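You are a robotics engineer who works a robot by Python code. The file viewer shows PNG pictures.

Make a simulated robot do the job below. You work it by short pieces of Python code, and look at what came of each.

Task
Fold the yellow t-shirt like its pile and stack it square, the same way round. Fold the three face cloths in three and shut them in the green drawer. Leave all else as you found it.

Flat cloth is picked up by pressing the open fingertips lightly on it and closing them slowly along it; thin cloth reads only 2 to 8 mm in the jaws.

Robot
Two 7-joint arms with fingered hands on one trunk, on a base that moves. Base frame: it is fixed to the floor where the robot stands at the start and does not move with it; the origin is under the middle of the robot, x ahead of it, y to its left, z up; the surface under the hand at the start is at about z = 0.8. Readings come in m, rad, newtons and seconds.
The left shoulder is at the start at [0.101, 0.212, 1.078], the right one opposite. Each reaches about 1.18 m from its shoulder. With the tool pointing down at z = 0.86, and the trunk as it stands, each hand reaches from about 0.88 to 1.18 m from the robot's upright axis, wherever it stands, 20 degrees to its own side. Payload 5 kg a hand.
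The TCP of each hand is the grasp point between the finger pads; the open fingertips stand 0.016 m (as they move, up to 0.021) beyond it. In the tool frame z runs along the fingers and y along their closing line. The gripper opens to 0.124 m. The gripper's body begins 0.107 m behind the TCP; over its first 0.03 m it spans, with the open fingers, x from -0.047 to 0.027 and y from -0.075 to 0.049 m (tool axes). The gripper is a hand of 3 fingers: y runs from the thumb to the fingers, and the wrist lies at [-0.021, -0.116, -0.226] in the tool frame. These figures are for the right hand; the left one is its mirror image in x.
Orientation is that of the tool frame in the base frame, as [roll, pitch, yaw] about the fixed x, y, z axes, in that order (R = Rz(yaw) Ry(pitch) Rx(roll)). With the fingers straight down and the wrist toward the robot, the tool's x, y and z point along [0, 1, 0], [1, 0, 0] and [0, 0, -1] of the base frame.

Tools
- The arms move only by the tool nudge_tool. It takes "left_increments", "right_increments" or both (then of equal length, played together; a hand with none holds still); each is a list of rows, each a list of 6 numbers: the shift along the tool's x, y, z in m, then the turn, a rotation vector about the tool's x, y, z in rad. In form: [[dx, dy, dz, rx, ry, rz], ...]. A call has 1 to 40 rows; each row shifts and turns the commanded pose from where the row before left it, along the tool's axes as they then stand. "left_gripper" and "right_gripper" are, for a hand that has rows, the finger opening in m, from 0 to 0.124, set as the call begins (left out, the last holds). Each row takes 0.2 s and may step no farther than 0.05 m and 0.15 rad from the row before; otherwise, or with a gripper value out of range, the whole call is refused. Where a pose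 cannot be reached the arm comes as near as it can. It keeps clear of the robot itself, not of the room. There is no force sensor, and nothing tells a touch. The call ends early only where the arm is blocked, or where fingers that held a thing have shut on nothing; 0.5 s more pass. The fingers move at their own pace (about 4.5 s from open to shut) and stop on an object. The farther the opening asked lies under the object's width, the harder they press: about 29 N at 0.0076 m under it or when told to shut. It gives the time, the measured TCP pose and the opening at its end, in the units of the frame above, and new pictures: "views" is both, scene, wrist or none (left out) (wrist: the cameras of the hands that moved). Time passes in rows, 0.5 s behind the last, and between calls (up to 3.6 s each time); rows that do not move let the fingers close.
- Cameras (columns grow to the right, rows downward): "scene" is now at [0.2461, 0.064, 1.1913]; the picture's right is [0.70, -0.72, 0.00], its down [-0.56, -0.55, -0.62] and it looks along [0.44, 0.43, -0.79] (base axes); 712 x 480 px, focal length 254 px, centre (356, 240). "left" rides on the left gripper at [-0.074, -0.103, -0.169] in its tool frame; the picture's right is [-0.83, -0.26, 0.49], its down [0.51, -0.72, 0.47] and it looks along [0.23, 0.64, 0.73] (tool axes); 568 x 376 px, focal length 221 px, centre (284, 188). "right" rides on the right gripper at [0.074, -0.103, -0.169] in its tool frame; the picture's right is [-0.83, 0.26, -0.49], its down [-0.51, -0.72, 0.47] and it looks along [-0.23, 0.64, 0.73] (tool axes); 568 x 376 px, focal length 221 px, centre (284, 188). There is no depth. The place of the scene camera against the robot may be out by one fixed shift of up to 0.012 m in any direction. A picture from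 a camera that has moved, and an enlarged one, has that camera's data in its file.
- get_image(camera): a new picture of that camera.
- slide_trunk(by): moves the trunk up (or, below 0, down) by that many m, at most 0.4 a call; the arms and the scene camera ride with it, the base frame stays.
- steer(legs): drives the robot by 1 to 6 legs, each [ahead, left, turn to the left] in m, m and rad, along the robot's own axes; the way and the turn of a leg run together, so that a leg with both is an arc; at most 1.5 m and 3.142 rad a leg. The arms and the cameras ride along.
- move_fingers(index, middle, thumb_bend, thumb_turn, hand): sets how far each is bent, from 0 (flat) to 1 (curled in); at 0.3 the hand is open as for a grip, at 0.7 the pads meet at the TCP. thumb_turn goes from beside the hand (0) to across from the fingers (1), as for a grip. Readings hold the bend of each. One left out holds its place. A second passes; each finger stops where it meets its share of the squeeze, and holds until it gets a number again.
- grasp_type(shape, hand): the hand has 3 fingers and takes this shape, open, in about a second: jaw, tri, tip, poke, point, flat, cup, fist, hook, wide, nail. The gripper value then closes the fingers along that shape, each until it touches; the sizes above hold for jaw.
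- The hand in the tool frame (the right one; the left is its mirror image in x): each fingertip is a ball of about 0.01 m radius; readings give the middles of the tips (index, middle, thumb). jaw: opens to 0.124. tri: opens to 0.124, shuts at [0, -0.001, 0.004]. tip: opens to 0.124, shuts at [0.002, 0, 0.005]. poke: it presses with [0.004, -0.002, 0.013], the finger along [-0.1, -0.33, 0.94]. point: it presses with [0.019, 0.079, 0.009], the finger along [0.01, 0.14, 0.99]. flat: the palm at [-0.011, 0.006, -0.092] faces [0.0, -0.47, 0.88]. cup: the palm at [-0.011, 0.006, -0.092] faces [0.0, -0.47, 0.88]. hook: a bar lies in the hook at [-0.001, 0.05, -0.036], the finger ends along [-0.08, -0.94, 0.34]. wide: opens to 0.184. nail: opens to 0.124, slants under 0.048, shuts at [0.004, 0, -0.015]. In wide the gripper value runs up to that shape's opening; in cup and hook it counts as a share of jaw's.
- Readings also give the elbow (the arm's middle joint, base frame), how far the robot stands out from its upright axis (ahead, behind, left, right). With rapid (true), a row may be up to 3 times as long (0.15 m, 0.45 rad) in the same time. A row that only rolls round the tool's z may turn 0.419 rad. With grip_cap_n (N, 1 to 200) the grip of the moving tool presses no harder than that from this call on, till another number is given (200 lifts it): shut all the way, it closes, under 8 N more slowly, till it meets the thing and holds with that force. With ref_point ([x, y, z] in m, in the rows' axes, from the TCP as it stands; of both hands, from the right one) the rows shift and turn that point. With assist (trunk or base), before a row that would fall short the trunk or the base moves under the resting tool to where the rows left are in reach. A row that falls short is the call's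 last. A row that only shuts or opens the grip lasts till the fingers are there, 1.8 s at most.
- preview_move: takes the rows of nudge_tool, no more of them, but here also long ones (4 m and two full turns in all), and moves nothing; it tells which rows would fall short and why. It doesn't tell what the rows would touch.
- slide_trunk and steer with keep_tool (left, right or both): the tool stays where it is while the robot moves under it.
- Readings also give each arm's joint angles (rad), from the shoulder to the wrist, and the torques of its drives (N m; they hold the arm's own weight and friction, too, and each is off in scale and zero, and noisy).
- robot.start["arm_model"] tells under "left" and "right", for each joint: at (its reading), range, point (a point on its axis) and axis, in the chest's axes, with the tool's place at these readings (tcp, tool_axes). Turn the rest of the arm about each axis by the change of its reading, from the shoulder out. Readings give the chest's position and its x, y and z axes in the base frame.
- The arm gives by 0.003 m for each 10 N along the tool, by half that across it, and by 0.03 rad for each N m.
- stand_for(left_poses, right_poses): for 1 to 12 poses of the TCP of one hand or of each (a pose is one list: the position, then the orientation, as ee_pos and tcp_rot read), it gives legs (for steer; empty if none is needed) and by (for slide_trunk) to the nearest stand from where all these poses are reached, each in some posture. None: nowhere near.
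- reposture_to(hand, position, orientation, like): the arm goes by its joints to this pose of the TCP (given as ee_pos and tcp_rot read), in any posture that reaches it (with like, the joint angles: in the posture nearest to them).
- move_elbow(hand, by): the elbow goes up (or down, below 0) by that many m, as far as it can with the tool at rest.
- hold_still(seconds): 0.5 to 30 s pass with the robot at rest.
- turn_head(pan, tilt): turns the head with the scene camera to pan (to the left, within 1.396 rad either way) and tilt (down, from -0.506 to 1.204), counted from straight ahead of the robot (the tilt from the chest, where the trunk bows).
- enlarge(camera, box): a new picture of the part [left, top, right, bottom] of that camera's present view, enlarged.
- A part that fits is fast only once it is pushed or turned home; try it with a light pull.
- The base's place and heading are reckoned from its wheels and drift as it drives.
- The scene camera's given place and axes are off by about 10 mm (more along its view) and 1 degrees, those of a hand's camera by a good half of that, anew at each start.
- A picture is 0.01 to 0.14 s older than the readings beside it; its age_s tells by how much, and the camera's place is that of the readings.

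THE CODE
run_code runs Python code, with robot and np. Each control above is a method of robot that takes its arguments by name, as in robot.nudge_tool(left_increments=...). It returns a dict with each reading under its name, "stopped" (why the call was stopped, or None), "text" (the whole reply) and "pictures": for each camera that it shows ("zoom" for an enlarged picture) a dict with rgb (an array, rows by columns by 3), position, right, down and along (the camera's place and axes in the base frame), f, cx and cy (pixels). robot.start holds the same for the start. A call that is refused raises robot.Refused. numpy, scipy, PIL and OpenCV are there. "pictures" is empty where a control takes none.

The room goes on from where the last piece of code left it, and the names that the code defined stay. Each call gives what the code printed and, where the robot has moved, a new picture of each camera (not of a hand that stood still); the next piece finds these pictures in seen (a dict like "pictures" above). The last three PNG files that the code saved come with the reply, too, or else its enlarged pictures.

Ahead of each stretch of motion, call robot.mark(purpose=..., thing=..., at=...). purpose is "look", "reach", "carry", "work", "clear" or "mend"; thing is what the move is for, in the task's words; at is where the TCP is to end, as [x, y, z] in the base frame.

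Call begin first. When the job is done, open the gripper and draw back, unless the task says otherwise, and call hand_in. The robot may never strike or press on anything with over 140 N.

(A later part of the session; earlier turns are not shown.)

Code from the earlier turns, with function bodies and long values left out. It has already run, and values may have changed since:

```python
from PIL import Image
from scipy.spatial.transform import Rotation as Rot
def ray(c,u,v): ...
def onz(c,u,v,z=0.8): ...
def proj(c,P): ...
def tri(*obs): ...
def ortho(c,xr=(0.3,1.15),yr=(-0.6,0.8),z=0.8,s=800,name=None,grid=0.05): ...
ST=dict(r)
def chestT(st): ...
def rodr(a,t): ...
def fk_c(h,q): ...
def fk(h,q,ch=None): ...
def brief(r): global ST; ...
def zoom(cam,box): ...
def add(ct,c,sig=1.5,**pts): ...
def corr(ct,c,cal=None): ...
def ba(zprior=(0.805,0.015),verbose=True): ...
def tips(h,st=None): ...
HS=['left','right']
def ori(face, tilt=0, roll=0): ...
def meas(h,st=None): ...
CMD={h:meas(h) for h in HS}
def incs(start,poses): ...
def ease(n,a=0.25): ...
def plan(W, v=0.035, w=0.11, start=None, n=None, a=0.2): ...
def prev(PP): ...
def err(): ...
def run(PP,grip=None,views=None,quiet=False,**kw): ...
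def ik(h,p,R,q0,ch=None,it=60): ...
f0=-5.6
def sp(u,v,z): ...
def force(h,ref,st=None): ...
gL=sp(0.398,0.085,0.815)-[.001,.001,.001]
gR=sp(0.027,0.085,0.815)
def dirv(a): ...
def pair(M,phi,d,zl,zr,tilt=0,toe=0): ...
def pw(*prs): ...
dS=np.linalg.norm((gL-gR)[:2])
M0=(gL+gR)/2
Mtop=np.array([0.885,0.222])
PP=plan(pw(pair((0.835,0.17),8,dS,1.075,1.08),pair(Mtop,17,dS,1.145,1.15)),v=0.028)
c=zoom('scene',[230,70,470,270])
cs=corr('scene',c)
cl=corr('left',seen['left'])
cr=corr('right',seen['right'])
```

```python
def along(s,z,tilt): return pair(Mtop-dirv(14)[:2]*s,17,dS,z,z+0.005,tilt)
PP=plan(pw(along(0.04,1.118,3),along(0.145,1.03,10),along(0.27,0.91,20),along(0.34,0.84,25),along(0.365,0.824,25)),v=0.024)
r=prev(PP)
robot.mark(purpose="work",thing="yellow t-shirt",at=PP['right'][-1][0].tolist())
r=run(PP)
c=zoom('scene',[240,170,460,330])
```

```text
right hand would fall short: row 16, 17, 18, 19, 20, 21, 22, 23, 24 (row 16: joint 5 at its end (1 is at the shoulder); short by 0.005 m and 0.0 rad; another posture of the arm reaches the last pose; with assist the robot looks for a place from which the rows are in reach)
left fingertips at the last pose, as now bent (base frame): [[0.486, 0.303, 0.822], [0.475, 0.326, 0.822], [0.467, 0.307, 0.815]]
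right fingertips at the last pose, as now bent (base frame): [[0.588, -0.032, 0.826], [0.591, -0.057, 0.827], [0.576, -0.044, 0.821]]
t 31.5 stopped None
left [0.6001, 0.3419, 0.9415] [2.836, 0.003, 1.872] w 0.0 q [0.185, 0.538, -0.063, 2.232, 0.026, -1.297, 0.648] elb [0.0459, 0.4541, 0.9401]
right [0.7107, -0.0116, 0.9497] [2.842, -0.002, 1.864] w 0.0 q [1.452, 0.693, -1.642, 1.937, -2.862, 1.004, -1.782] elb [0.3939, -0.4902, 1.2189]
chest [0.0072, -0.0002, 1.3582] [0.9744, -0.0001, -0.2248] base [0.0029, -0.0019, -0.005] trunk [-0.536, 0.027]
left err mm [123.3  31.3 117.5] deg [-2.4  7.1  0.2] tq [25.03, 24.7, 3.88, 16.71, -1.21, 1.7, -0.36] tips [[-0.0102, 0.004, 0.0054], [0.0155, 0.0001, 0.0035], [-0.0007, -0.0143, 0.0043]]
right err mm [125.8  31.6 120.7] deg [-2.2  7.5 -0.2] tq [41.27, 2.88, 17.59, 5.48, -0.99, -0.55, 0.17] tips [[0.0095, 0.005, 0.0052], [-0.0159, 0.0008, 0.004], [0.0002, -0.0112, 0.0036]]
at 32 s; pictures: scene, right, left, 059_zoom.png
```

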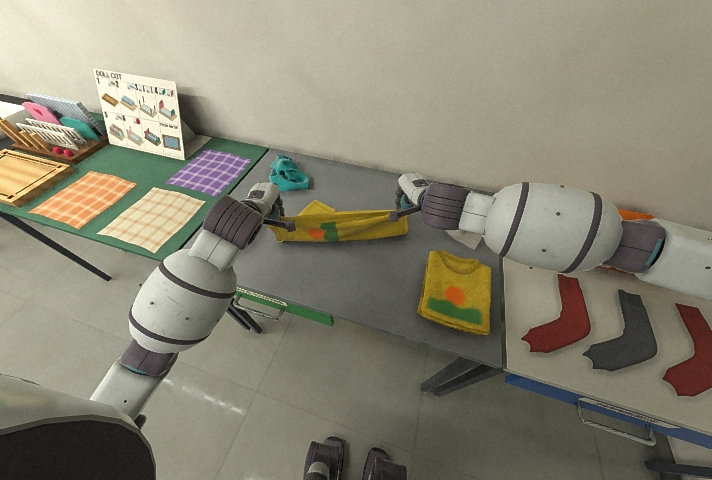

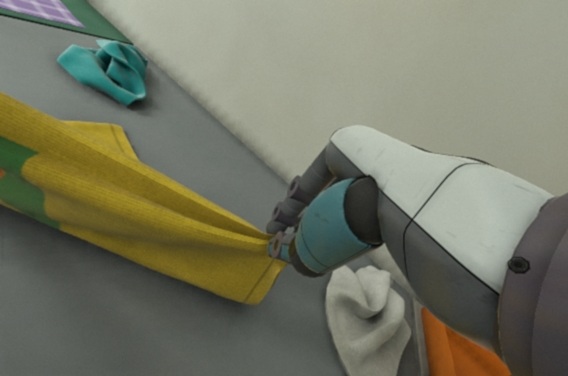

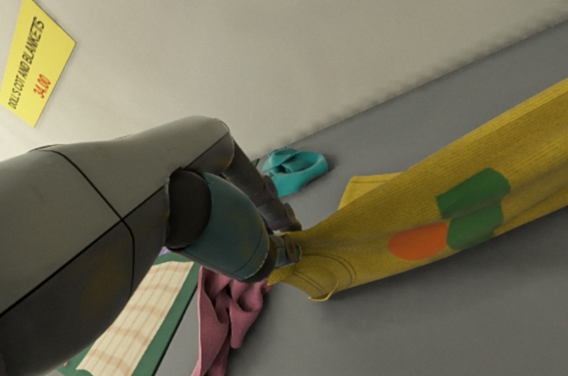

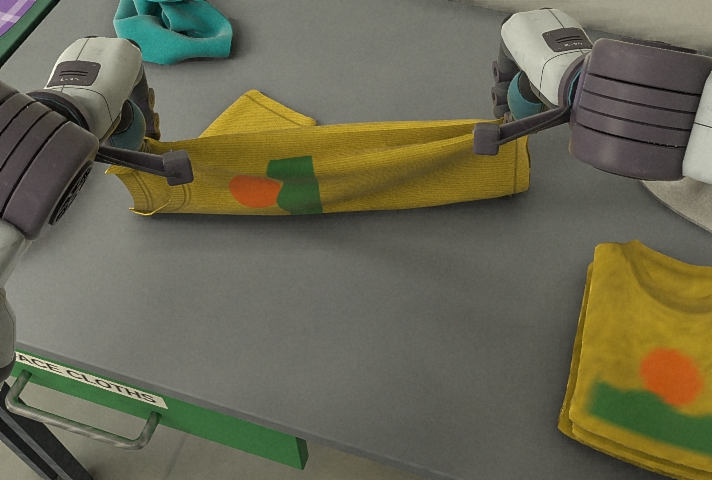

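```python
print(r['text'][:600])
z6=[[0,0,0,0,0,0]]
pr=robot.preview_move(left_increments=z6,right_increments=z6);print(pr['text']);print(tips('left').round(3),tips('right').round(3))
for h in HS: print(h,PP[h][15][0].round(4),PP[h][14][0].round(4),meas(h)[0])
def swivel(h,p,R,q0,ch=None,steps=12,d=0.15):
    q,e,pts=ik(h,p,R,q0,ch);out=[(q,e,pts)]
    for sgn in(1,-1):
        qq=q.copy();last=None
        for i in range(steps):
            pp,RR,pts,axs=fk(h,qq,ch);J=np.vstack([np.cross(axs,pp-pts).T,0.3*axs.T])
            n=np.linalg.svd(J)[2][-1]
            if last is None: n=n*sgn*np.sign(n[2])
            elif n@last<0:n=-n
            last=n;qq,e,pts=ik(h,p,R,qq+d*n,ch)
            if e>1e-3:break
            out.append((qq,e,pts)) if sgn>0 else out.insert(0,(qq,e,pts))
    return out
for tilt in(25,10,0):
    p,R=along(0.365,0.824,tilt)[1];print('tilt',tilt)
    for q,e,pts in swivel('right',p,R,[1.4,1.0,-1.8,2,-2.6,1,-1.7],d=0.25,steps=6): print(q.round(2),round(e,4),pts[3].round(2))
```

```text
time: 31.5
left_ee_pos: [0.6001, 0.3419, 0.9415]
left_tcp_rot: [2.836, 0.003, 1.872]
left_grip_width: 0.0
left_shape: jaw
left_bend: [0.69, 0.72, 0.69, 1.0]
left_fingertips: [[-0.0102, 0.004, 0.0054], [0.0155, 0.0001, 0.0035], [-0.0007, -0.0143, 0.0043]]
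left_joint angles: [0.185, 0.538, -0.063, 2.232, 0.026, -1.297, 0.648]
left_joint torques: [25.03, 24.7, 3.88, 16.71, -1.21, 1.7, -0.36]
left_elbow: [0.0459, 0.4541, 0.9401]
right_ee_pos: [0.7107, -0.0116, 0.9497]
right_tcp_rot: [2.842, -0.002, 1.864]
right_grip_width: 0.0
right_shape: jaw
right_bend: [0.7, 0.72, 0.7, 1.0]
right_fingertips: [[
every row is in reach
left fingertips at the last pose, as now bent (base frame): [[0.608, 0.334, 0.939], [0.598, 0.357, 0.94], [0.589, 0.338, 0.934]]
right fingertips at the last pose, as now bent (base frame): [[0.714, -0.001, 0.946], [0.717, -0.027, 0.947], [0.701, -0.014, 0.943]]
[[0.608 0.334 0.938]
 [0.597 0.357 0.938]
 [0.589 0.338 0.933]] [[ 0.714 -0.001  0.946]
 [ 0.717 -0.026  0.946]
 [ 0.701 -0.014  0.943]]
left [0.5998 0.3413 0.9413] [0.616  0.3453 0.9578] [0.6001 0.3419 0.9415]
right [ 0.708  -0.0125  0.9463] [ 0.7242 -0.0084  0.9628] [ 0.7107 -0.0116  0.9497]
tilt 25
[ 1.26  0.79 -1.84  2.15 -2.84  1.14 -1.46] 0.2166 [ 0.33 -0.53  1.16]
tilt 10
[ 1.29  0.77 -1.75  2.06 -2.84  1.06 -1.68] 0.0631 [ 0.35 -0.52  1.17]
tilt 0
[ 1.97  0.38 -2.55  2.01 -2.82  0.81 -1.03] 0.0002 [ 0.48 -0.37  1.4 ]
[ 1.97  0.39 -2.54  2.01 -2.81  0.82 -1.05] 0.0 [ 0.48 -0.37  1.4 ]
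[ 1.88  0.49 -2.41  2.01 -2.78  0.86 -1.21] 0.0001 [ 0.46 -0.41  1.36]
[ 1.78  0.57 -2.28  2.01 -2.75  0.91 -1.37] 0.0001 [ 0.44 -0.45  1.32]
[ 1.67  0.64 -2.13  2.01 -2.74  0.96 -1.51] 0.0 [ 0.42 -0.47  1.28]
[ 1.55  0.69 -1.97  2.01 -2.73  1.   -1.64] 0.0 [ 0.4  -0.49  1.24]
[ 1.41  0.72 -1.81  2.01 -2.73  1.05 -1.76] 0.0 [ 0.38 -0.5   1.2 ]
[ 1.28  0.74 -1.65  2.01 -2.74  1.09 -1.88] 0.0 [ 0.35 -0.51  1.16]
[ 1.14  0.74 -1.48  2.01 -2.75  1.14 -1.99] 0.0 [ 0.33 -0.51  1.12]
[ 1.    0.72 -1.31  2.01 -2.77  1.18 -2.1 ] 0.0 [ 0.3  -0.5   1.09]
[ 0.87  0.68 -1.15  2.01 -2.79  1.22 -2.22] 0.0 [ 0.27 -0.49  1.05]
[ 0.74  0.63 -0.99  2.01 -2.82  1.26 -2.34] 0.0 [ 0.24 -0.47  1.01]
at 36 s; pictures: scene
```

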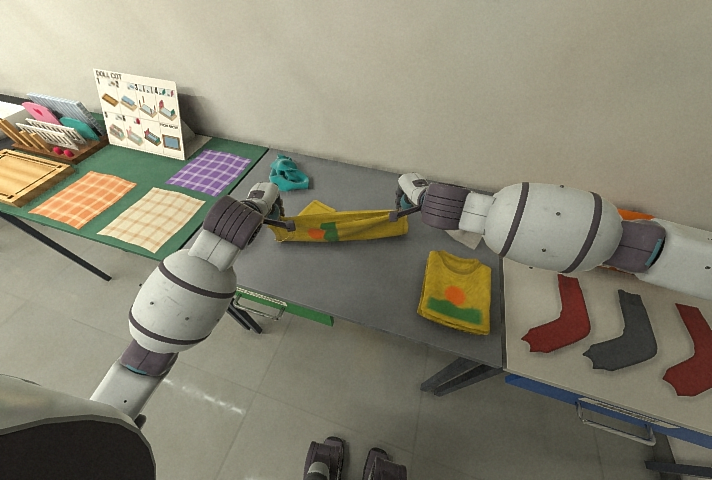

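```python
def sync(hs=HS):
    pr=robot.preview_move(**{h+'_increments':[[0]*6] for h in hs})
    for h in hs:
        t=np.array(pr[h+' fingertips at the last pose, as now bent (base frame)']);p,R=meas(h)
        d=(t-tips(h)).mean(0);CMD[h]=(p+d,R)
def ok(PP,show=True):
    good=True
    PQ={h:PP[h] for h in PP};n=len(next(iter(PP.values())))
    if n>40:
        idx=np.unique(np.round(np.linspace(0,n-1,40)).astype(int));PQ={h:[PP[h][i] for i in idx] for h in PP}
    r=robot.preview_move(**{h+'_increments':incs(CMD[h],PQ[h]) for h in PQ})
    good='every row is in reach' in r['text']
    if show or not good: print([l for l in r['text'].split('\n') if 'fingertips' not in l])
    return good
def go(PP,**kw):
    if not ok(PP,False): raise RuntimeError('not in reach; nothing moved')
    return run(PP,**kw)
sync()
def along2(s,z,tl,tr): return along(s,z,tl)[0],along(s,z,tr)[1]
PP=plan(pw(along2(0.285,0.895,18,8),along2(0.34,0.84,20,2),along2(0.365,0.822,20,0)),v=0.02)
r=go(PP)
c=zoom('scene',[240,170,460,330])
```

```text
t 42.5 stopped None
left [0.4765, 0.3101, 0.8211] [2.791, -0.002, 1.863] w 0.0 q [-0.216, 0.426, -0.072, 2.276, -0.283, -0.965, 0.77] elb [-0.128, 0.4071, 0.944]
right [0.585, -0.0432, 0.827] [-3.136, 0.002, 1.866] w 0.0 q [1.356, 0.73, -1.742, 2.005, -2.728, 1.068, -1.813] elb [0.3681, -0.5041, 1.1848]
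chest [0.0076, -0.0, 1.3579] [0.9741, -0.0001, -0.2259] base [0.003, -0.0018, -0.005] trunk [-0.536, 0.027]
left err mm [-0.3 -0.5 -0.9] deg [ 0.1 -0.1 -0.3] tq [5.12, 18.36, 1.44, 20.54, -0.98, 1.52, -0.33] tips [[-0.0102, 0.004, 0.0054], [0.0155, 0.0001, 0.0035], [-0.0007, -0.0143, 0.0043]]
right err mm [ 0.1 -0.   0. ] deg [-0.2  0.3 -0.1] tq [35.88, 3.14, 16.3, 6.78, -0.46, -0.78, -0.17] tips [[0.0095, 0.005, 0.0052], [-0.0159, 0.0008, 0.004], [0.0002, -0.0112, 0.0036]]
at 43 s; pictures: scene, right, left, 066_zoom.png
```

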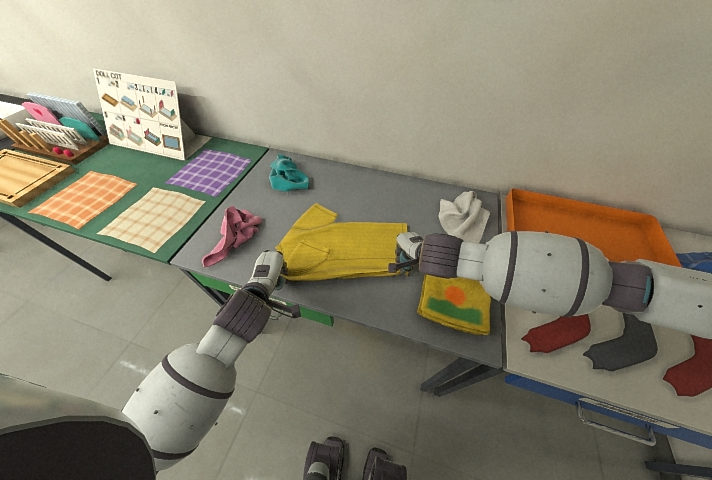

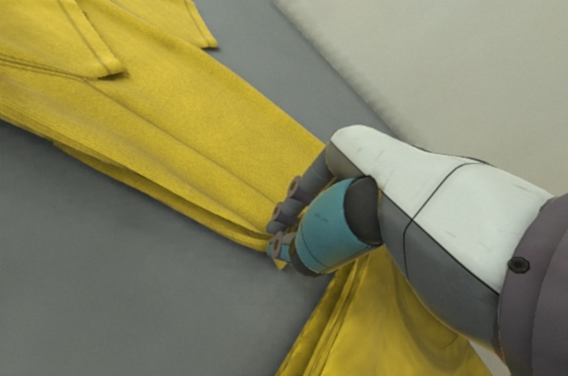

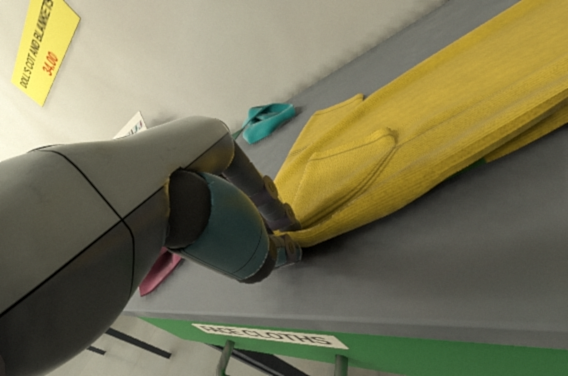

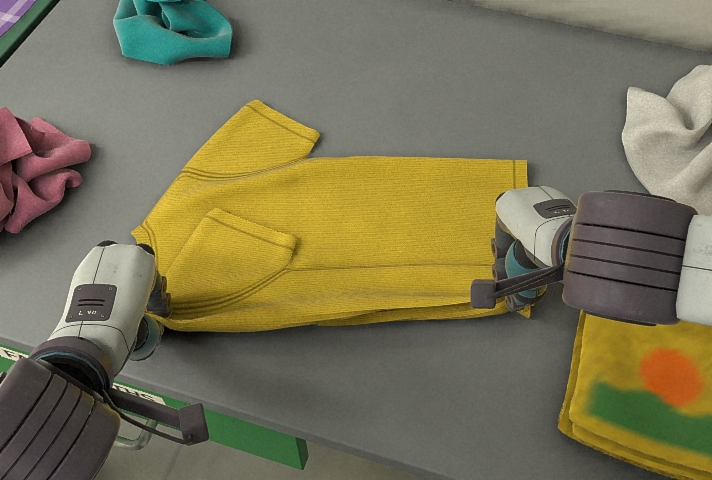

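```python
robot.mark(purpose="clear",thing="yellow t-shirt",at=[0.58,-0.045,0.92])
W={}
for h in HS:
    p,R=CMD[h];W[h]=[(p-dirv(17)*0.012+[0,0,0.008],R)]
PP=plan(W,n=6)
for h in HS:
    p,R=PP[h][-1];W[h]=[(p+[0,0,0.04]-dirv(17)*0.005,R),(p+[0,0,0.10]+dirv(17)*0.0,ori(17,10 if h=='left' else 0))]
P2=plan(W,start={h:PP[h][-1] for h in HS},v=0.025)
for h in HS: PP[h]+=P2[h]
r=go(PP,grip={'left':0.045,'right':0.045})
c=zoom('scene',[250,185,440,310]);C4=corr('scene',c)
ortho(C4,z=0.797,xr=(0.40,0.95),yr=(-0.15,0.5),s=1500,name='a.png')
```

```text
t 45.5 stopped None
left [0.4644, 0.3068, 0.9293] [2.965, -0.004, 1.863] w 0.0466 q [-0.054, 0.527, -0.019, 2.48, 0.031, -1.44, 0.665] elb [-0.0541, 0.4519, 0.946]
right [0.5733, -0.0464, 0.9349] [-3.136, 0.0, 1.866] w 0.0442 q [1.489, 0.785, -1.686, 2.166, -2.564, 1.19, -1.847] elb [0.3719, -0.525, 1.239]
chest [0.0075, -0.0, 1.3579] [0.9741, -0.0001, -0.2259] base [0.0029, -0.0018, -0.005] trunk [-0.536, 0.027]
left err mm [-0.9 -0.3 -0.7] deg [ 0.3 -0.  -0.3] tq [12.41, 22.27, 2.09, 16.77, -1.06, 1.57, -0.34] tips [[-0.0076, 0.0323, 0.0058], [0.0149, 0.0316, 0.0053], [0.0006, -0.0331, 0.0032]]
right err mm [-0.1  0.3 -0.1] deg [-0.1  0.3 -0.1] tq [34.71, 2.49, 16.07, 5.71, -0.92, -0.76, 0.15] tips [[0.0078, 0.032, 0.0053], [-0.015, 0.0325, 0.0047], [-0.0005, -0.0326, 0.0047]]
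at 45 s; pictures: scene, right, left, a.png
```

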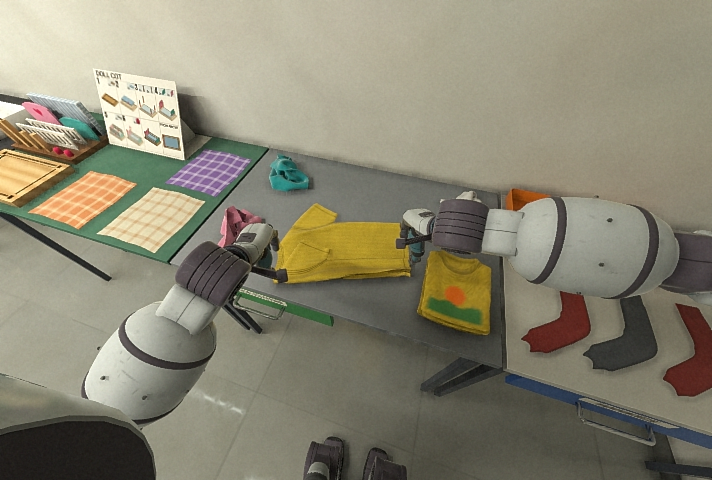

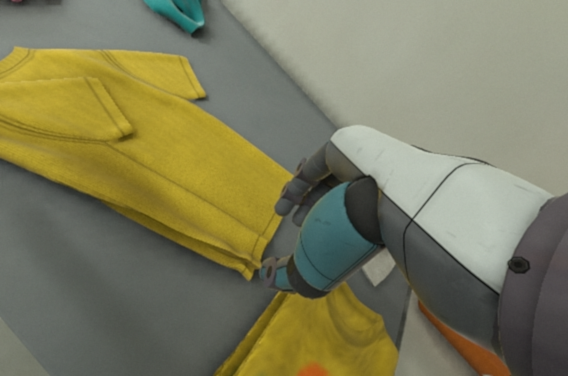

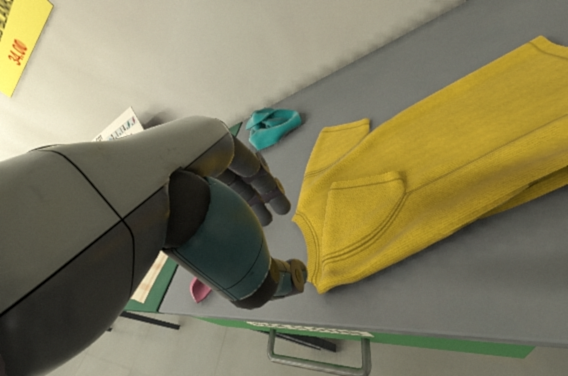

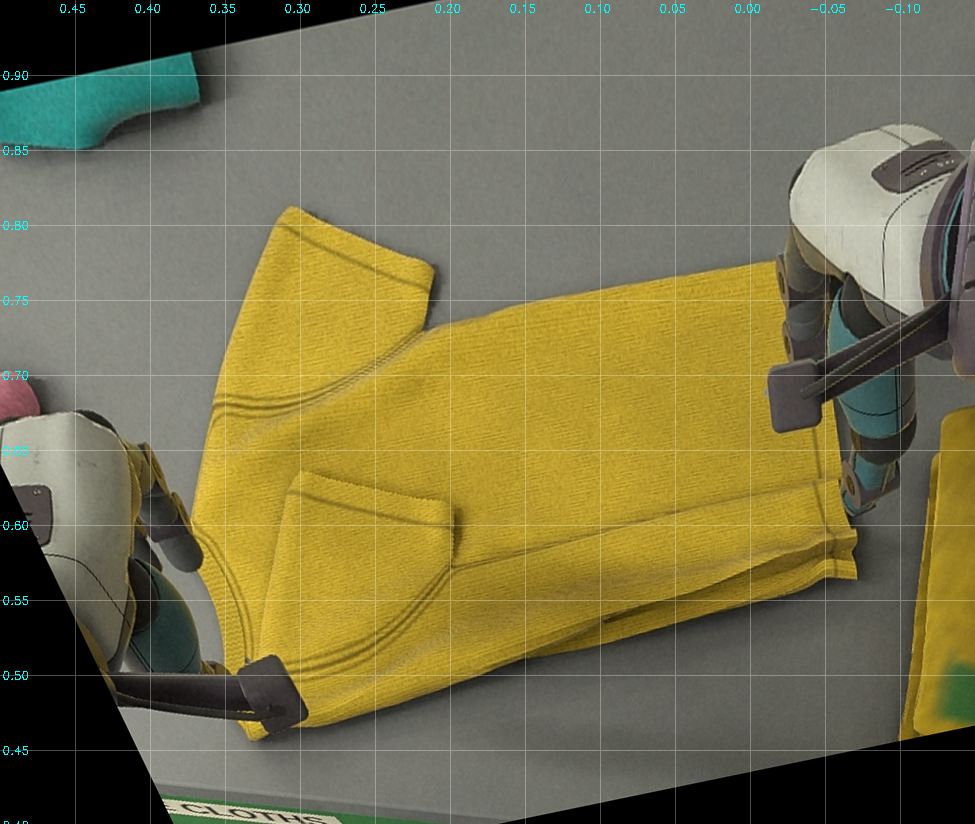

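```python
pR=np.array([0.755,-0.02,0.95]);RR=ori(10,0)
q0=np.array(ST['right_joint angles'])
sw=swivel('right',pR,RR,[0.8,0.45,0.2,1.6,-0.3,-1.3,0.2],d=0.25,steps=7)
for q,e,pts in sw: print(q.round(2),round(e,4),pts[3].round(2))
def sweep(h,qa,qb,n=11):
    for t in np.linspace(0,1,n):
        p,R,pts,_=fk(h,qa+(qb-qa)*t);cam=p+R@np.array([0.074 if h=='right' else -0.074,-0.103,-0.169])
        print(round(t,1),'tcp',p.round(2),'wr',pts[5].round(2),'cam',cam.round(2),'elb',pts[3].round(2))
qb=sw[3][0];sweep('right',q0,qb)
```

```text
[ 1.26  0.54 -1.22  1.7   0.62 -1.27  0.94] 0.0 [ 0.4  -0.43  1.15]
[ 1.15  0.5  -1.06  1.7   0.55 -1.33  0.83] 0.0 [ 0.38 -0.41  1.1 ]
[ 1.04  0.43 -0.9   1.7   0.47 -1.39  0.72] 0.0001 [ 0.37 -0.39  1.06]
[ 0.95  0.35 -0.75  1.7   0.39 -1.45  0.61] 0.0001 [ 0.35 -0.35  1.03]
[ 0.86  0.26 -0.61  1.7   0.29 -1.49  0.48] 0.0001 [ 0.33 -0.31  0.99]
[ 0.8   0.15 -0.48  1.7   0.19 -1.52  0.35] 0.0 [ 0.31 -0.27  0.97]
[ 0.75  0.03 -0.35  1.7   0.09 -1.54  0.21] 0.0 [ 0.29 -0.21  0.95]
[ 0.71 -0.09 -0.23  1.7  -0.02 -1.55  0.08] 0.0 [ 0.28 -0.16  0.95]
[ 0.69 -0.22 -0.11  1.7  -0.13 -1.54 -0.06] 0.0 [ 0.27 -0.1   0.95]
[ 0.68 -0.35  0.01  1.7  -0.23 -1.51 -0.2 ] 0.0 [ 0.26 -0.05  0.96]
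[ 0.68 -0.38  0.04  1.7  -0.26 -1.5  -0.24] 0.0002 [ 0.25 -0.04  0.97]
[ 0.68 -0.38  0.04  1.7  -0.26 -1.5  -0.24] 0.0001 [ 0.25 -0.04  0.97]
[ 0.68 -0.38  0.04  1.7  -0.26 -1.5  -0.24] 0.0001 [ 0.25 -0.04  0.97]
[ 0.68 -0.38  0.04  1.7  -0.26 -1.5  -0.24] 0.0001 [ 0.25 -0.04  0.97]
[ 0.68 -0.38  0.04  1.7  -0.26 -1.5  -0.24] 0.0001 [ 0.25 -0.04  0.97]
0.0 tcp [ 0.57 -0.05  0.93] wr [ 0.47 -0.1   1.16] cam [ 0.45 -0.    1.1 ] elb [ 0.37 -0.52  1.24]
0.1 tcp [0.53 0.06 0.96] wr [ 0.49 -0.08  1.17] cam [0.48 0.03 1.16] elb [ 0.38 -0.51  1.22]
0.2 tcp [0.51 0.15 1.04] wr [ 0.51 -0.07  1.17] cam [0.52 0.04 1.22] elb [ 0.38 -0.49  1.2 ]
0.3 tcp [0.54 0.2  1.14] wr [ 0.52 -0.05  1.18] cam [0.58 0.02 1.25] elb [ 0.39 -0.48  1.18]
0.4 tcp [0.6  0.2  1.24] wr [ 0.54 -0.04  1.19] cam [ 0.64 -0.01  1.24] elb [ 0.39 -0.46  1.15]
0.5 tcp [0.69 0.16 1.29] wr [ 0.56 -0.04  1.19] cam [ 0.67 -0.03  1.2 ] elb [ 0.39 -0.44  1.13]
0.6 tcp [0.78 0.1  1.28] wr [ 0.58 -0.03  1.2 ] cam [ 0.68 -0.03  1.15] elb [ 0.38 -0.42  1.11]
0.7 tcp [0.84 0.03 1.22] wr [ 0.59 -0.04  1.2 ] cam [ 0.66 -0.02  1.11] elb [ 0.38 -0.41  1.09]
0.8 tcp [ 0.85 -0.01  1.12] wr [ 0.61 -0.04  1.19] cam [0.65 0.01 1.1 ] elb [ 0.37 -0.39  1.07]
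0.9 tcp [ 0.82 -0.03  1.03] wr [ 0.63 -0.05  1.19] cam [0.64 0.03 1.11] elb [ 0.36 -0.37  1.05]
1.0 tcp [ 0.75 -0.02  0.95] wr [ 0.64 -0.06  1.18] cam [0.64 0.04 1.12] elb [ 0.35 -0.35  1.03]
at 45 s; pictures: none, as the robot has not moved
```

```python
def eul(R): return Rot.from_matrix(R).as_euler('xyz').tolist()
robot.mark(purpose="reach",thing="yellow t-shirt",at=pR.tolist())
try:
    r=robot.reposture_to(hand='right',position=pR.tolist(),orientation=eul(RR),like=[1.04,0.43,-0.9,1.7,0.47,-1.39,0.72]);brief(r);print(r['text'][:200])
except robot.Refused as e: print('refused',e)
```

```text
t 50.7 stopped None
left [0.4646, 0.3068, 0.9292] [2.965, -0.004, 1.863] w 0.0466 q [-0.054, 0.527, -0.019, 2.48, 0.03, -1.438, 0.667] elb [-0.0541, 0.4519, 0.946]
right [0.755, -0.0197, 0.9496] [-3.138, -0.004, 1.744] w 0.0441 q [1.019, 0.415, -0.871, 1.702, 0.457, -1.407, 0.702] elb [0.3618, -0.3801, 1.0541]
chest [0.0076, 0.0001, 1.358] [0.9742, -0.0001, -0.2258] base [0.003, -0.0018, -0.005] trunk [-0.536, 0.027]
time: 50.7
left_ee_pos: [0.4646, 0.3068, 0.9292]
left_tcp_rot: [2.965, -0.004, 1.863]
left_grip_width: 0.0466
left_shape: jaw
left_bend: [0.55, 0.55, 0.54, 1.0]
left_fingertips: [[-0.0076, 0.0323, 0.0
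at 51 s; pictures: scene, right
```

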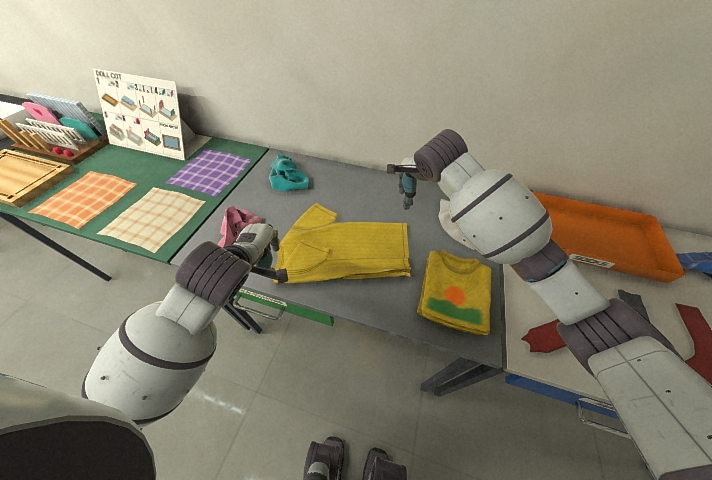

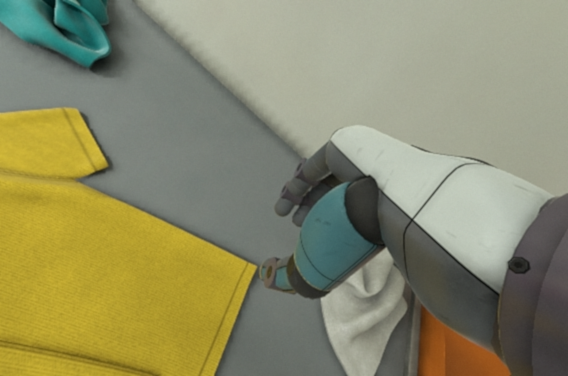

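```python
sync()
c=zoom('scene',[265,190,425,300]);C5=corr('scene',c);R5=corr('right',seen['right'])
ortho(C5,z=0.798,xr=(0.42,0.86),yr=(-0.12,0.42),s=1900,name='a.png')
d=zoom('scene',[365,240,425,290])
print(onz(R5,257,266,0.798),onz(R5,77,108,0.798),onz(R5,108,167,0.798),onz(R5,77,180,0.798))
Image.fromarray(d['rgb']).save('b.png')
```

```text
[ 0.77323213 -0.0497748   0.798     ] [0.80533893 0.2963653  0.798     ] [0.76302142 0.20121436 0.798     ] [0.72738764 0.20798878 0.798     ]
at 51 s; pictures: scene, a.png, b.png
```

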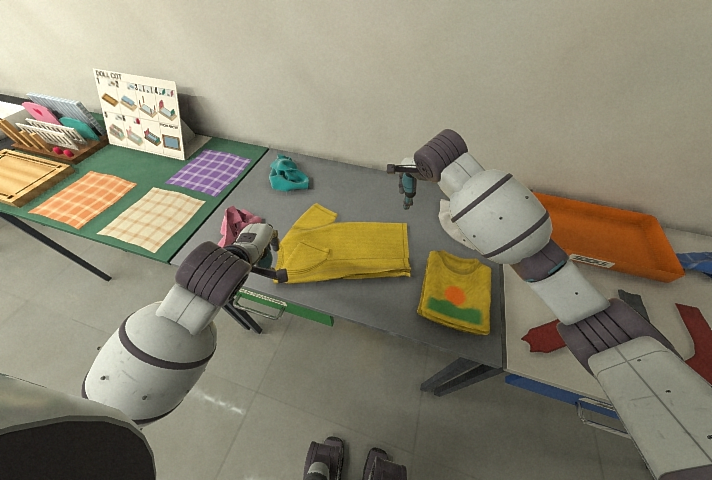

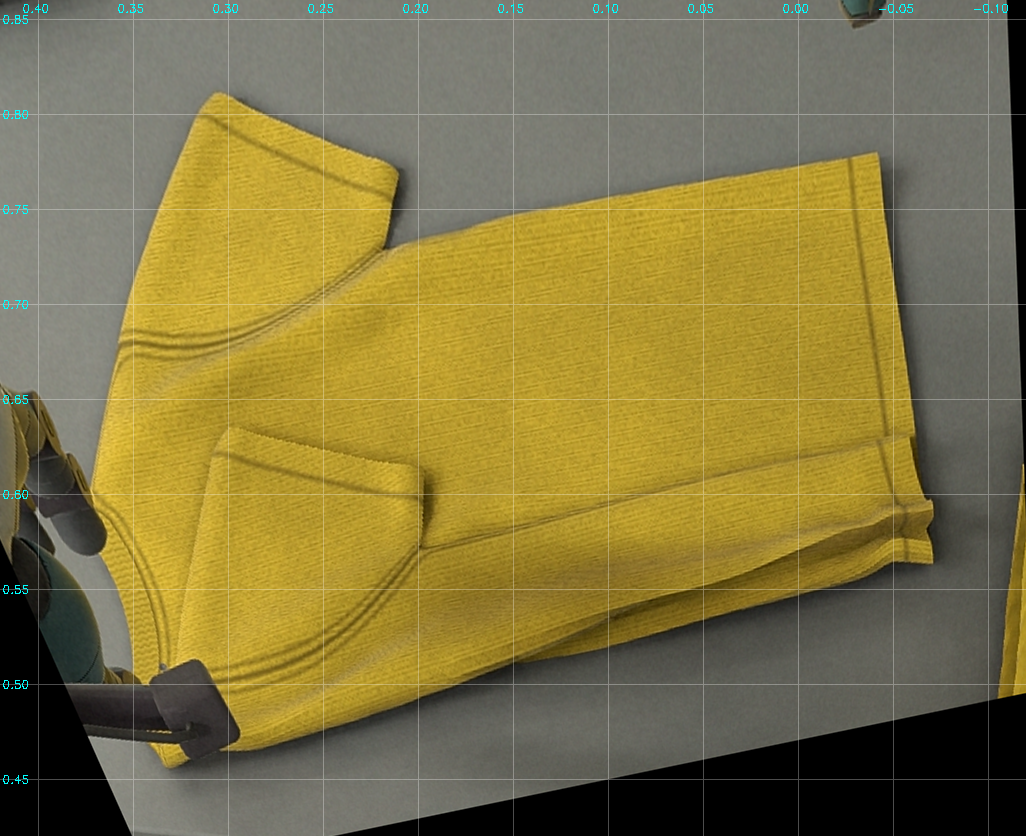

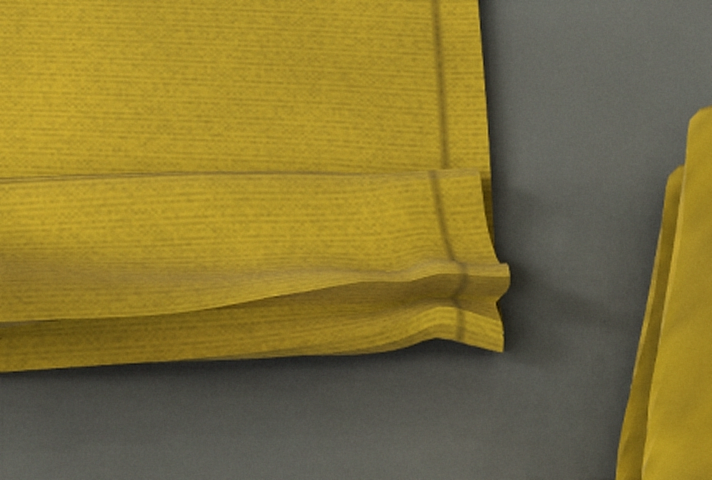

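```python
def P3(x,y,z): return np.array([x,y,z],float)
def hold(PP,n):
    for h in PP: PP[h]=PP[h]+[PP[h][-1]]*n
    return PP
def cat(A,W,**k):
    B=plan(W,start={h:A[h][-1] for h in A},**k)
    return {h:A[h]+B[h] for h in A}
def press_err(h): return meas(h)[0][2]-CMD[h][0][2]
def touch(hs,want=0.005,step=0.004,tries=4):
    # lower only the hands that do not yet touch
    for i in range(tries):
        need=[h for h in hs if press_err(h)<0.0025]
        if not need: break
        run(plan({h:[(CMD[h][0]-[0,0,step],CMD[h][1])] for h in need},n=2),quiet=True)
    print({h:(round(press_err(h),4),meas(h)[0][2]) for h in hs})
def shut(hs,want=0.005,shift=None,**kw):
    n=int(np.ceil(max(ST[h+'_grip_width'] for h in hs)/0.0245/0.2))+1
    W={}
    for h in hs:
        p,R=CMD[h];p=p.copy();p[2]=meas(h)[0][2]-want if press_err(h)>0.002 else p[2];W[h]=[(p,R)]
    PP=plan(W,n=2)
    if shift: PP=cat(PP,{h:[(W[h][0][0]+shift[h],W[h][0][1])] for h in hs},n=max(2,n-2),a=0.01)
    else: PP=hold(PP,max(0,n-2))
    return run(PP,grip={h:0 for h in hs},**kw)
fA=11
aR=P3(0.774,-0.049,0)+dirv(fA+90)*0.023-dirv(fA)*0.026
aL=P3(0.778,0.288,0)
def at(p,z): return P3(p[0],p[1],z)
RA=ori(fA,-1.5)
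PP=plan({'left':[(P3(0.62,0.295,0.915),ori(14,4)),(at(aL,0.865),RA),(at(aL,0.825),RA)],
         'right':[(at(aR,0.915),RA),(at(aR,0.865),RA),(at(aR,0.825),RA)]},v=0.035)
PP=cat(PP,{'left':[(at(aL,0.807),RA)],'right':[(at(aR,0.809),RA)]},n=4)
robot.mark(purpose="reach",thing="yellow t-shirt",at=at(aR,0.812).tolist())
r=go(PP,grip={'left':0.04,'right':0.038})
touch(HS)
a=zoom('right',[220,150,400,320]);b=zoom('left',[200,150,400,320]);c=zoom('scene',[280,170,440,280])
```

```text
t 54.6 stopped None
left [0.778, 0.2882, 0.812] [-3.122, 0.003, 1.767] w 0.0389 q [0.644, 0.375, -0.274, 1.517, 0.202, -1.258, 0.447] elb [0.2399, 0.3781, 0.9569]
right [0.7448, -0.0316, 0.8162] [-3.129, -0.004, 1.763] w 0.0382 q [0.892, 0.419, -0.918, 1.571, 0.379, -1.183, 0.682] elb [0.321, -0.38, 1.014]
chest [0.0044, -0.0007, 1.3582] [0.9748, 0.0, -0.2231] base [0.003, -0.0018, -0.005] trunk [-0.536, 0.027]
left err mm [0.  0.2 5. ] deg [-0.1 -0.4  0.2] tq [35.0, 15.19, 0.45, 10.49, 0.36, -0.39, -0.45] tips [[-0.0083, 0.0305, 0.0039], [0.0148, 0.0298, 0.0052], [0.0001, -0.031, 0.0046]]
right err mm [ 0.7 -0.2  7.2] deg [ 0.4 -0.7  0. ] tq [27.01, 4.5, 6.66, 7.22, 0.38, -0.63, -0.29] tips [[0.0076, 0.0276, 0.0052], [-0.0152, 0.0295, 0.0055], [0.0009, -0.0293, 0.0036]]
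{'left': (np.float64(0.005), np.float64(0.812)), 'right': (np.float64(0.0072), np.float64(0.8162))}
at 55 s; pictures: scene, right, left, 080_zoom.png, 081_zoom.png, 082_zoom.png
```

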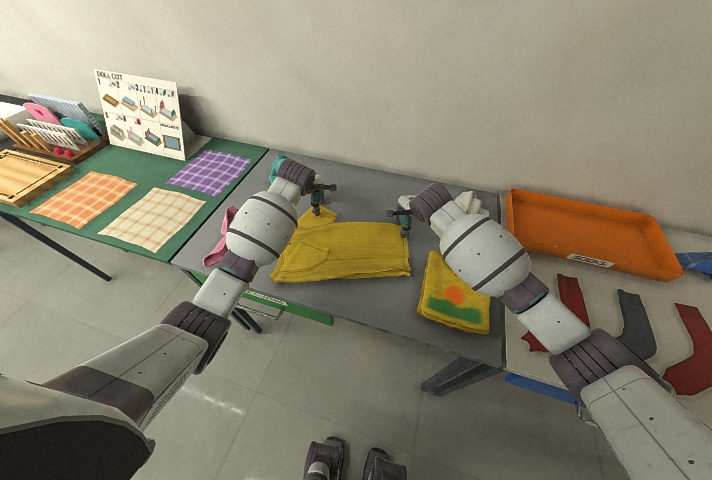

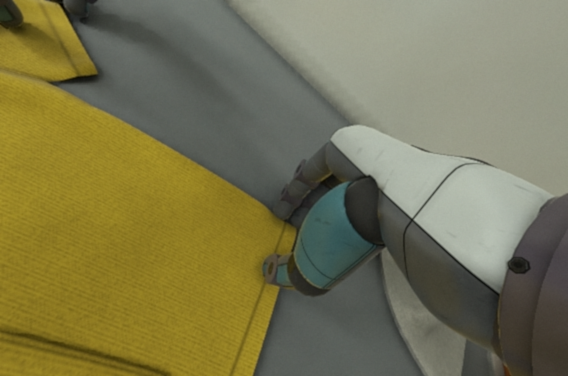

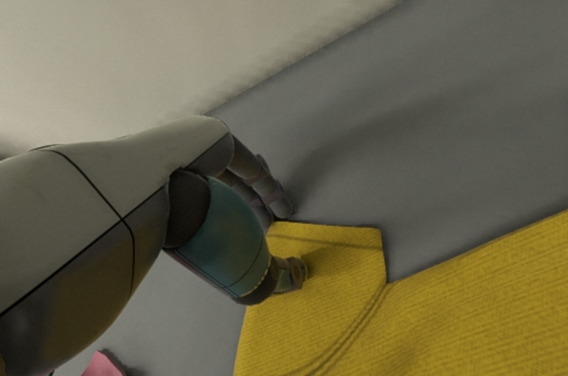

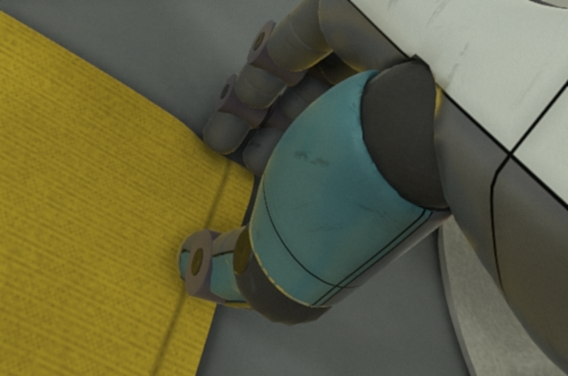

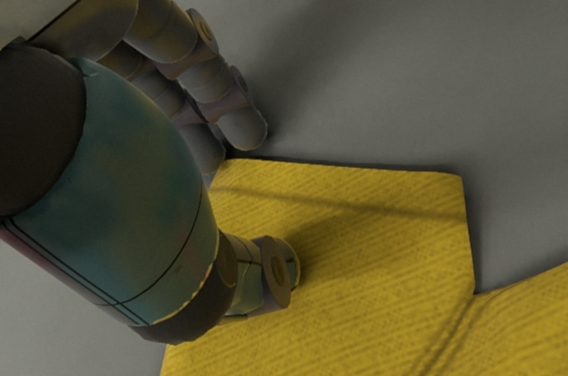

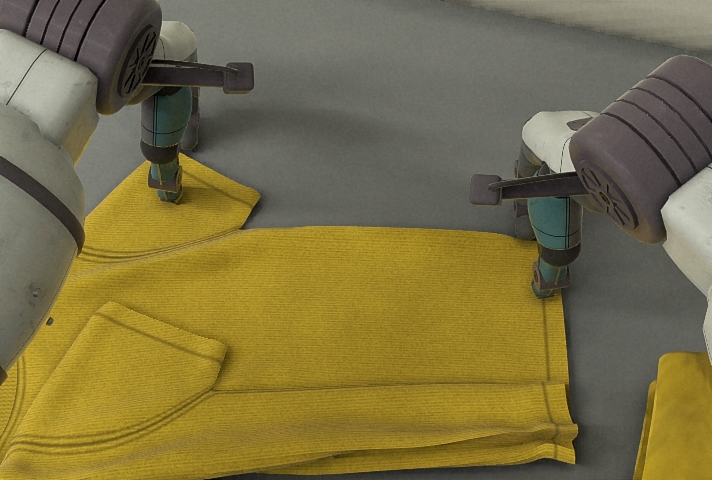

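```python
r=shut(HS)
a=zoom('right',[220,170,370,300]);b=zoom('left',[220,170,370,300]);c=zoom('scene',[280,170,440,280])
```

```text
t 57.0 stopped None
left [0.7773, 0.2876, 0.8112] [-3.112, 0.003, 1.766] w 0.0 q [0.649, 0.375, -0.274, 1.517, 0.208, -1.269, 0.445] elb [0.2419, 0.3779, 0.957]
right [0.7443, -0.0317, 0.8166] [-3.123, 0.002, 1.763] w 0.0 q [0.895, 0.417, -0.918, 1.573, 0.382, -1.194, 0.679] elb [0.3219, -0.3802, 1.0139]
chest [0.0053, -0.0003, 1.3579] [0.9743, -0.0001, -0.2254] base [0.0029, -0.0018, -0.005] trunk [-0.536, 0.027]
left err mm [-0.7 -0.4  4.2] deg [-0.2  0.2  0.2] tq [42.19, 15.58, 2.0, 14.31, -0.6, 1.21, -0.38] tips [[-0.01, 0.0028, 0.0054], [0.0154, 0.0019, 0.003], [0.0008, -0.0142, 0.0029]]
right err mm [ 0.2 -0.3  5.4] deg [-0.  -0.4  0. ] tq [33.74, 4.45, 10.37, 9.79, -0.32, 0.64, 0.06] tips [[0.0104, 0.0055, 0.0064], [-0.0151, 0.0024, 0.004], [-0.0001, -0.012, 0.004]]
at 57 s; pictures: scene, right, left, 085_zoom.png, 086_zoom.png, 087_zoom.png
```

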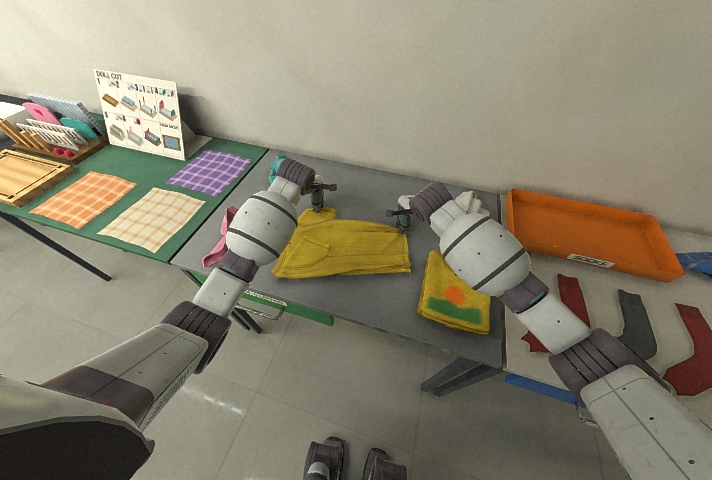

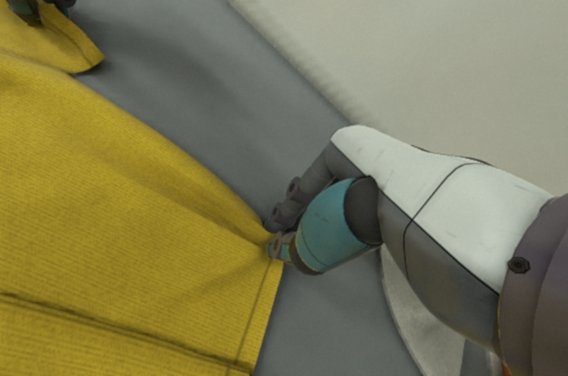

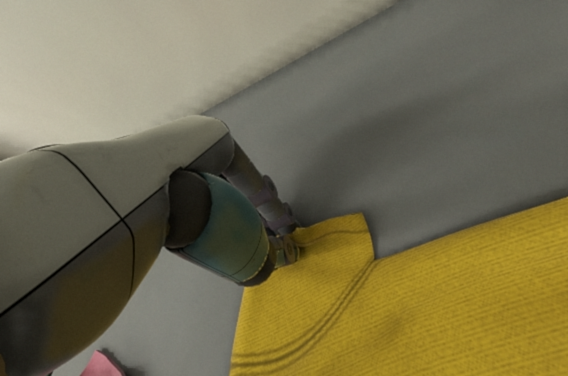

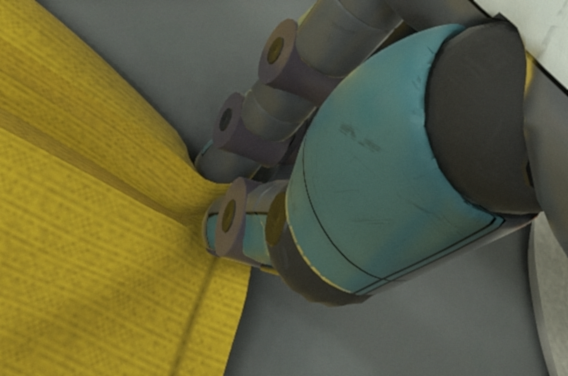

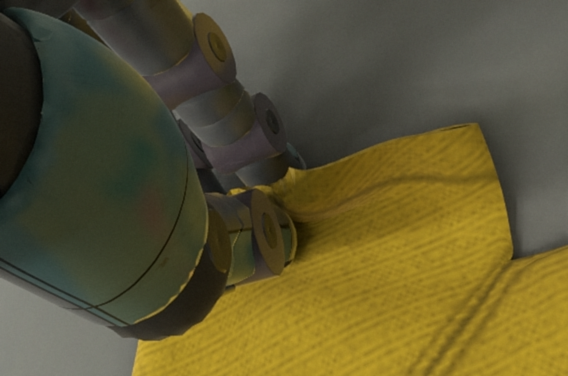

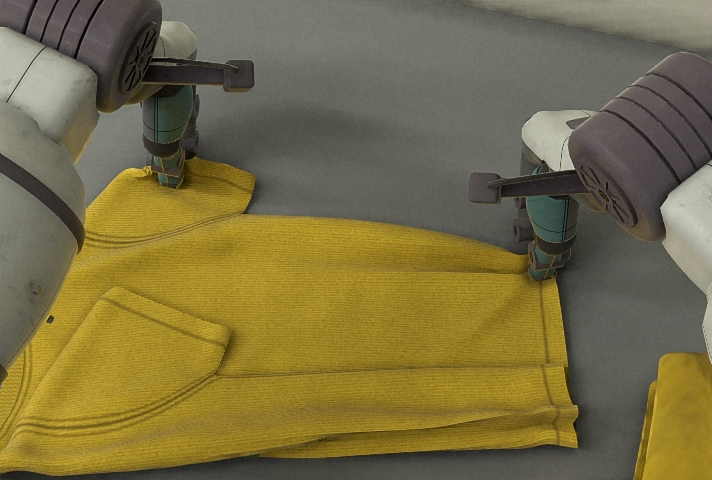

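```python
c=zoom('scene',[260,190,425,300]);C6=corr('scene',c)
ortho(C6,z=0.799,xr=(0.42,0.86),yr=(-0.12,0.42),s=1900,name='a.png')
```

```text
at 58 s; pictures: a.png
```

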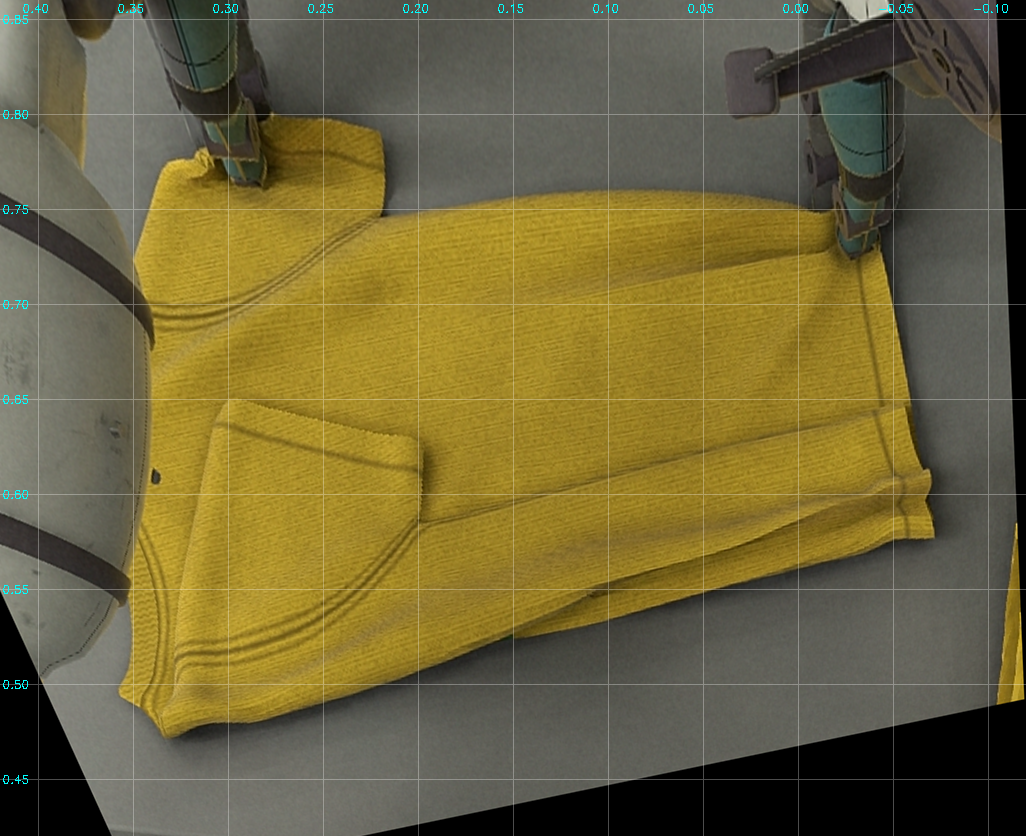

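```python
pl,pr_=meas('left')[0],meas('right')[0];dA=dirv(12.3)
W={'left':[],'right':[]}
for th in(30,60,90,120,150,180):
    t=np.radians(th);s=(1-np.cos(t))/2
    W['left'].append((pl-dA*0.226*s+[0,0,0.098*np.sin(t)+0.024*s],ori(fA,38*th/180)))
    W['right'].append((pr_-dA*0.044*s+[0,0,0.022*np.sin(t)+0.012*s],ori(fA,34*th/180)))
PP=plan(W,v=0.022)
robot.mark(purpose="work",thing="yellow t-shirt",at=W['left'][-1][0].tolist())
for h in HS:
    q=ST[h+'_joint angles'];p,R=W[h][-1];q,e,pts=ik(h,p,R,q);print(h,q.round(2),pts[3:6].round(3))
r=go(PP)
c=zoom('scene',[260,190,425,300]);C7=corr('scene',c)
ortho(C7,z=0.80,xr=(0.42,0.86),yr=(-0.12,0.42),s=1900,name='a.png')
```

```text
left [-0.12  0.27 -0.16  2.13 -0.65 -0.63  0.86] [[-0.1    0.331  0.906]
 [ 0.042  0.298  0.894]
 [ 0.327  0.216  0.942]]
right [ 0.53  0.5  -0.82  1.82 -0.42 -0.75  1.07] [[ 0.176 -0.42   0.948]
 [ 0.286 -0.326  0.928]
 [ 0.487 -0.104  0.951]]
t 62.4 stopped None
left [0.5568, 0.2394, 0.835] [2.48, 0.003, 1.762] w 0.0 q [-0.122, 0.283, -0.173, 2.129, -0.658, -0.637, 0.892] elb [-0.0979, 0.3388, 0.908]
right [0.702, -0.0416, 0.8288] [2.548, 0.002, 1.767] w 0.0 q [0.527, 0.506, -0.822, 1.822, -0.417, -0.752, 1.063] elb [0.177, -0.421, 0.949]
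chest [0.0075, -0.0001, 1.3579] [0.9742, -0.0001, -0.2259] base [0.003, -0.0018, -0.005] trunk [-0.536, 0.027]
left err mm [ 0.3 -0.1 -0.2] deg [-0.2  0.1 -0. ] tq [10.16, 11.47, -0.32, 21.34, -0.86, 1.51, -0.29] tips [[-0.0093, 0.0038, 0.0043], [0.0155, 0.0014, 0.0036], [0.0021, -0.0143, 0.0044]]
right err mm [ 0.7 -0.5  0.2] deg [-0.1 -0.   0.2] tq [27.26, 3.12, 11.41, 14.61, -0.75, 0.87, 0.09] tips [[0.0111, 0.006, 0.006], [-0.0151, 0.0024, 0.004], [0.001, -0.011, 0.0041]]
at 63 s; pictures: scene, right, left, a.png
```

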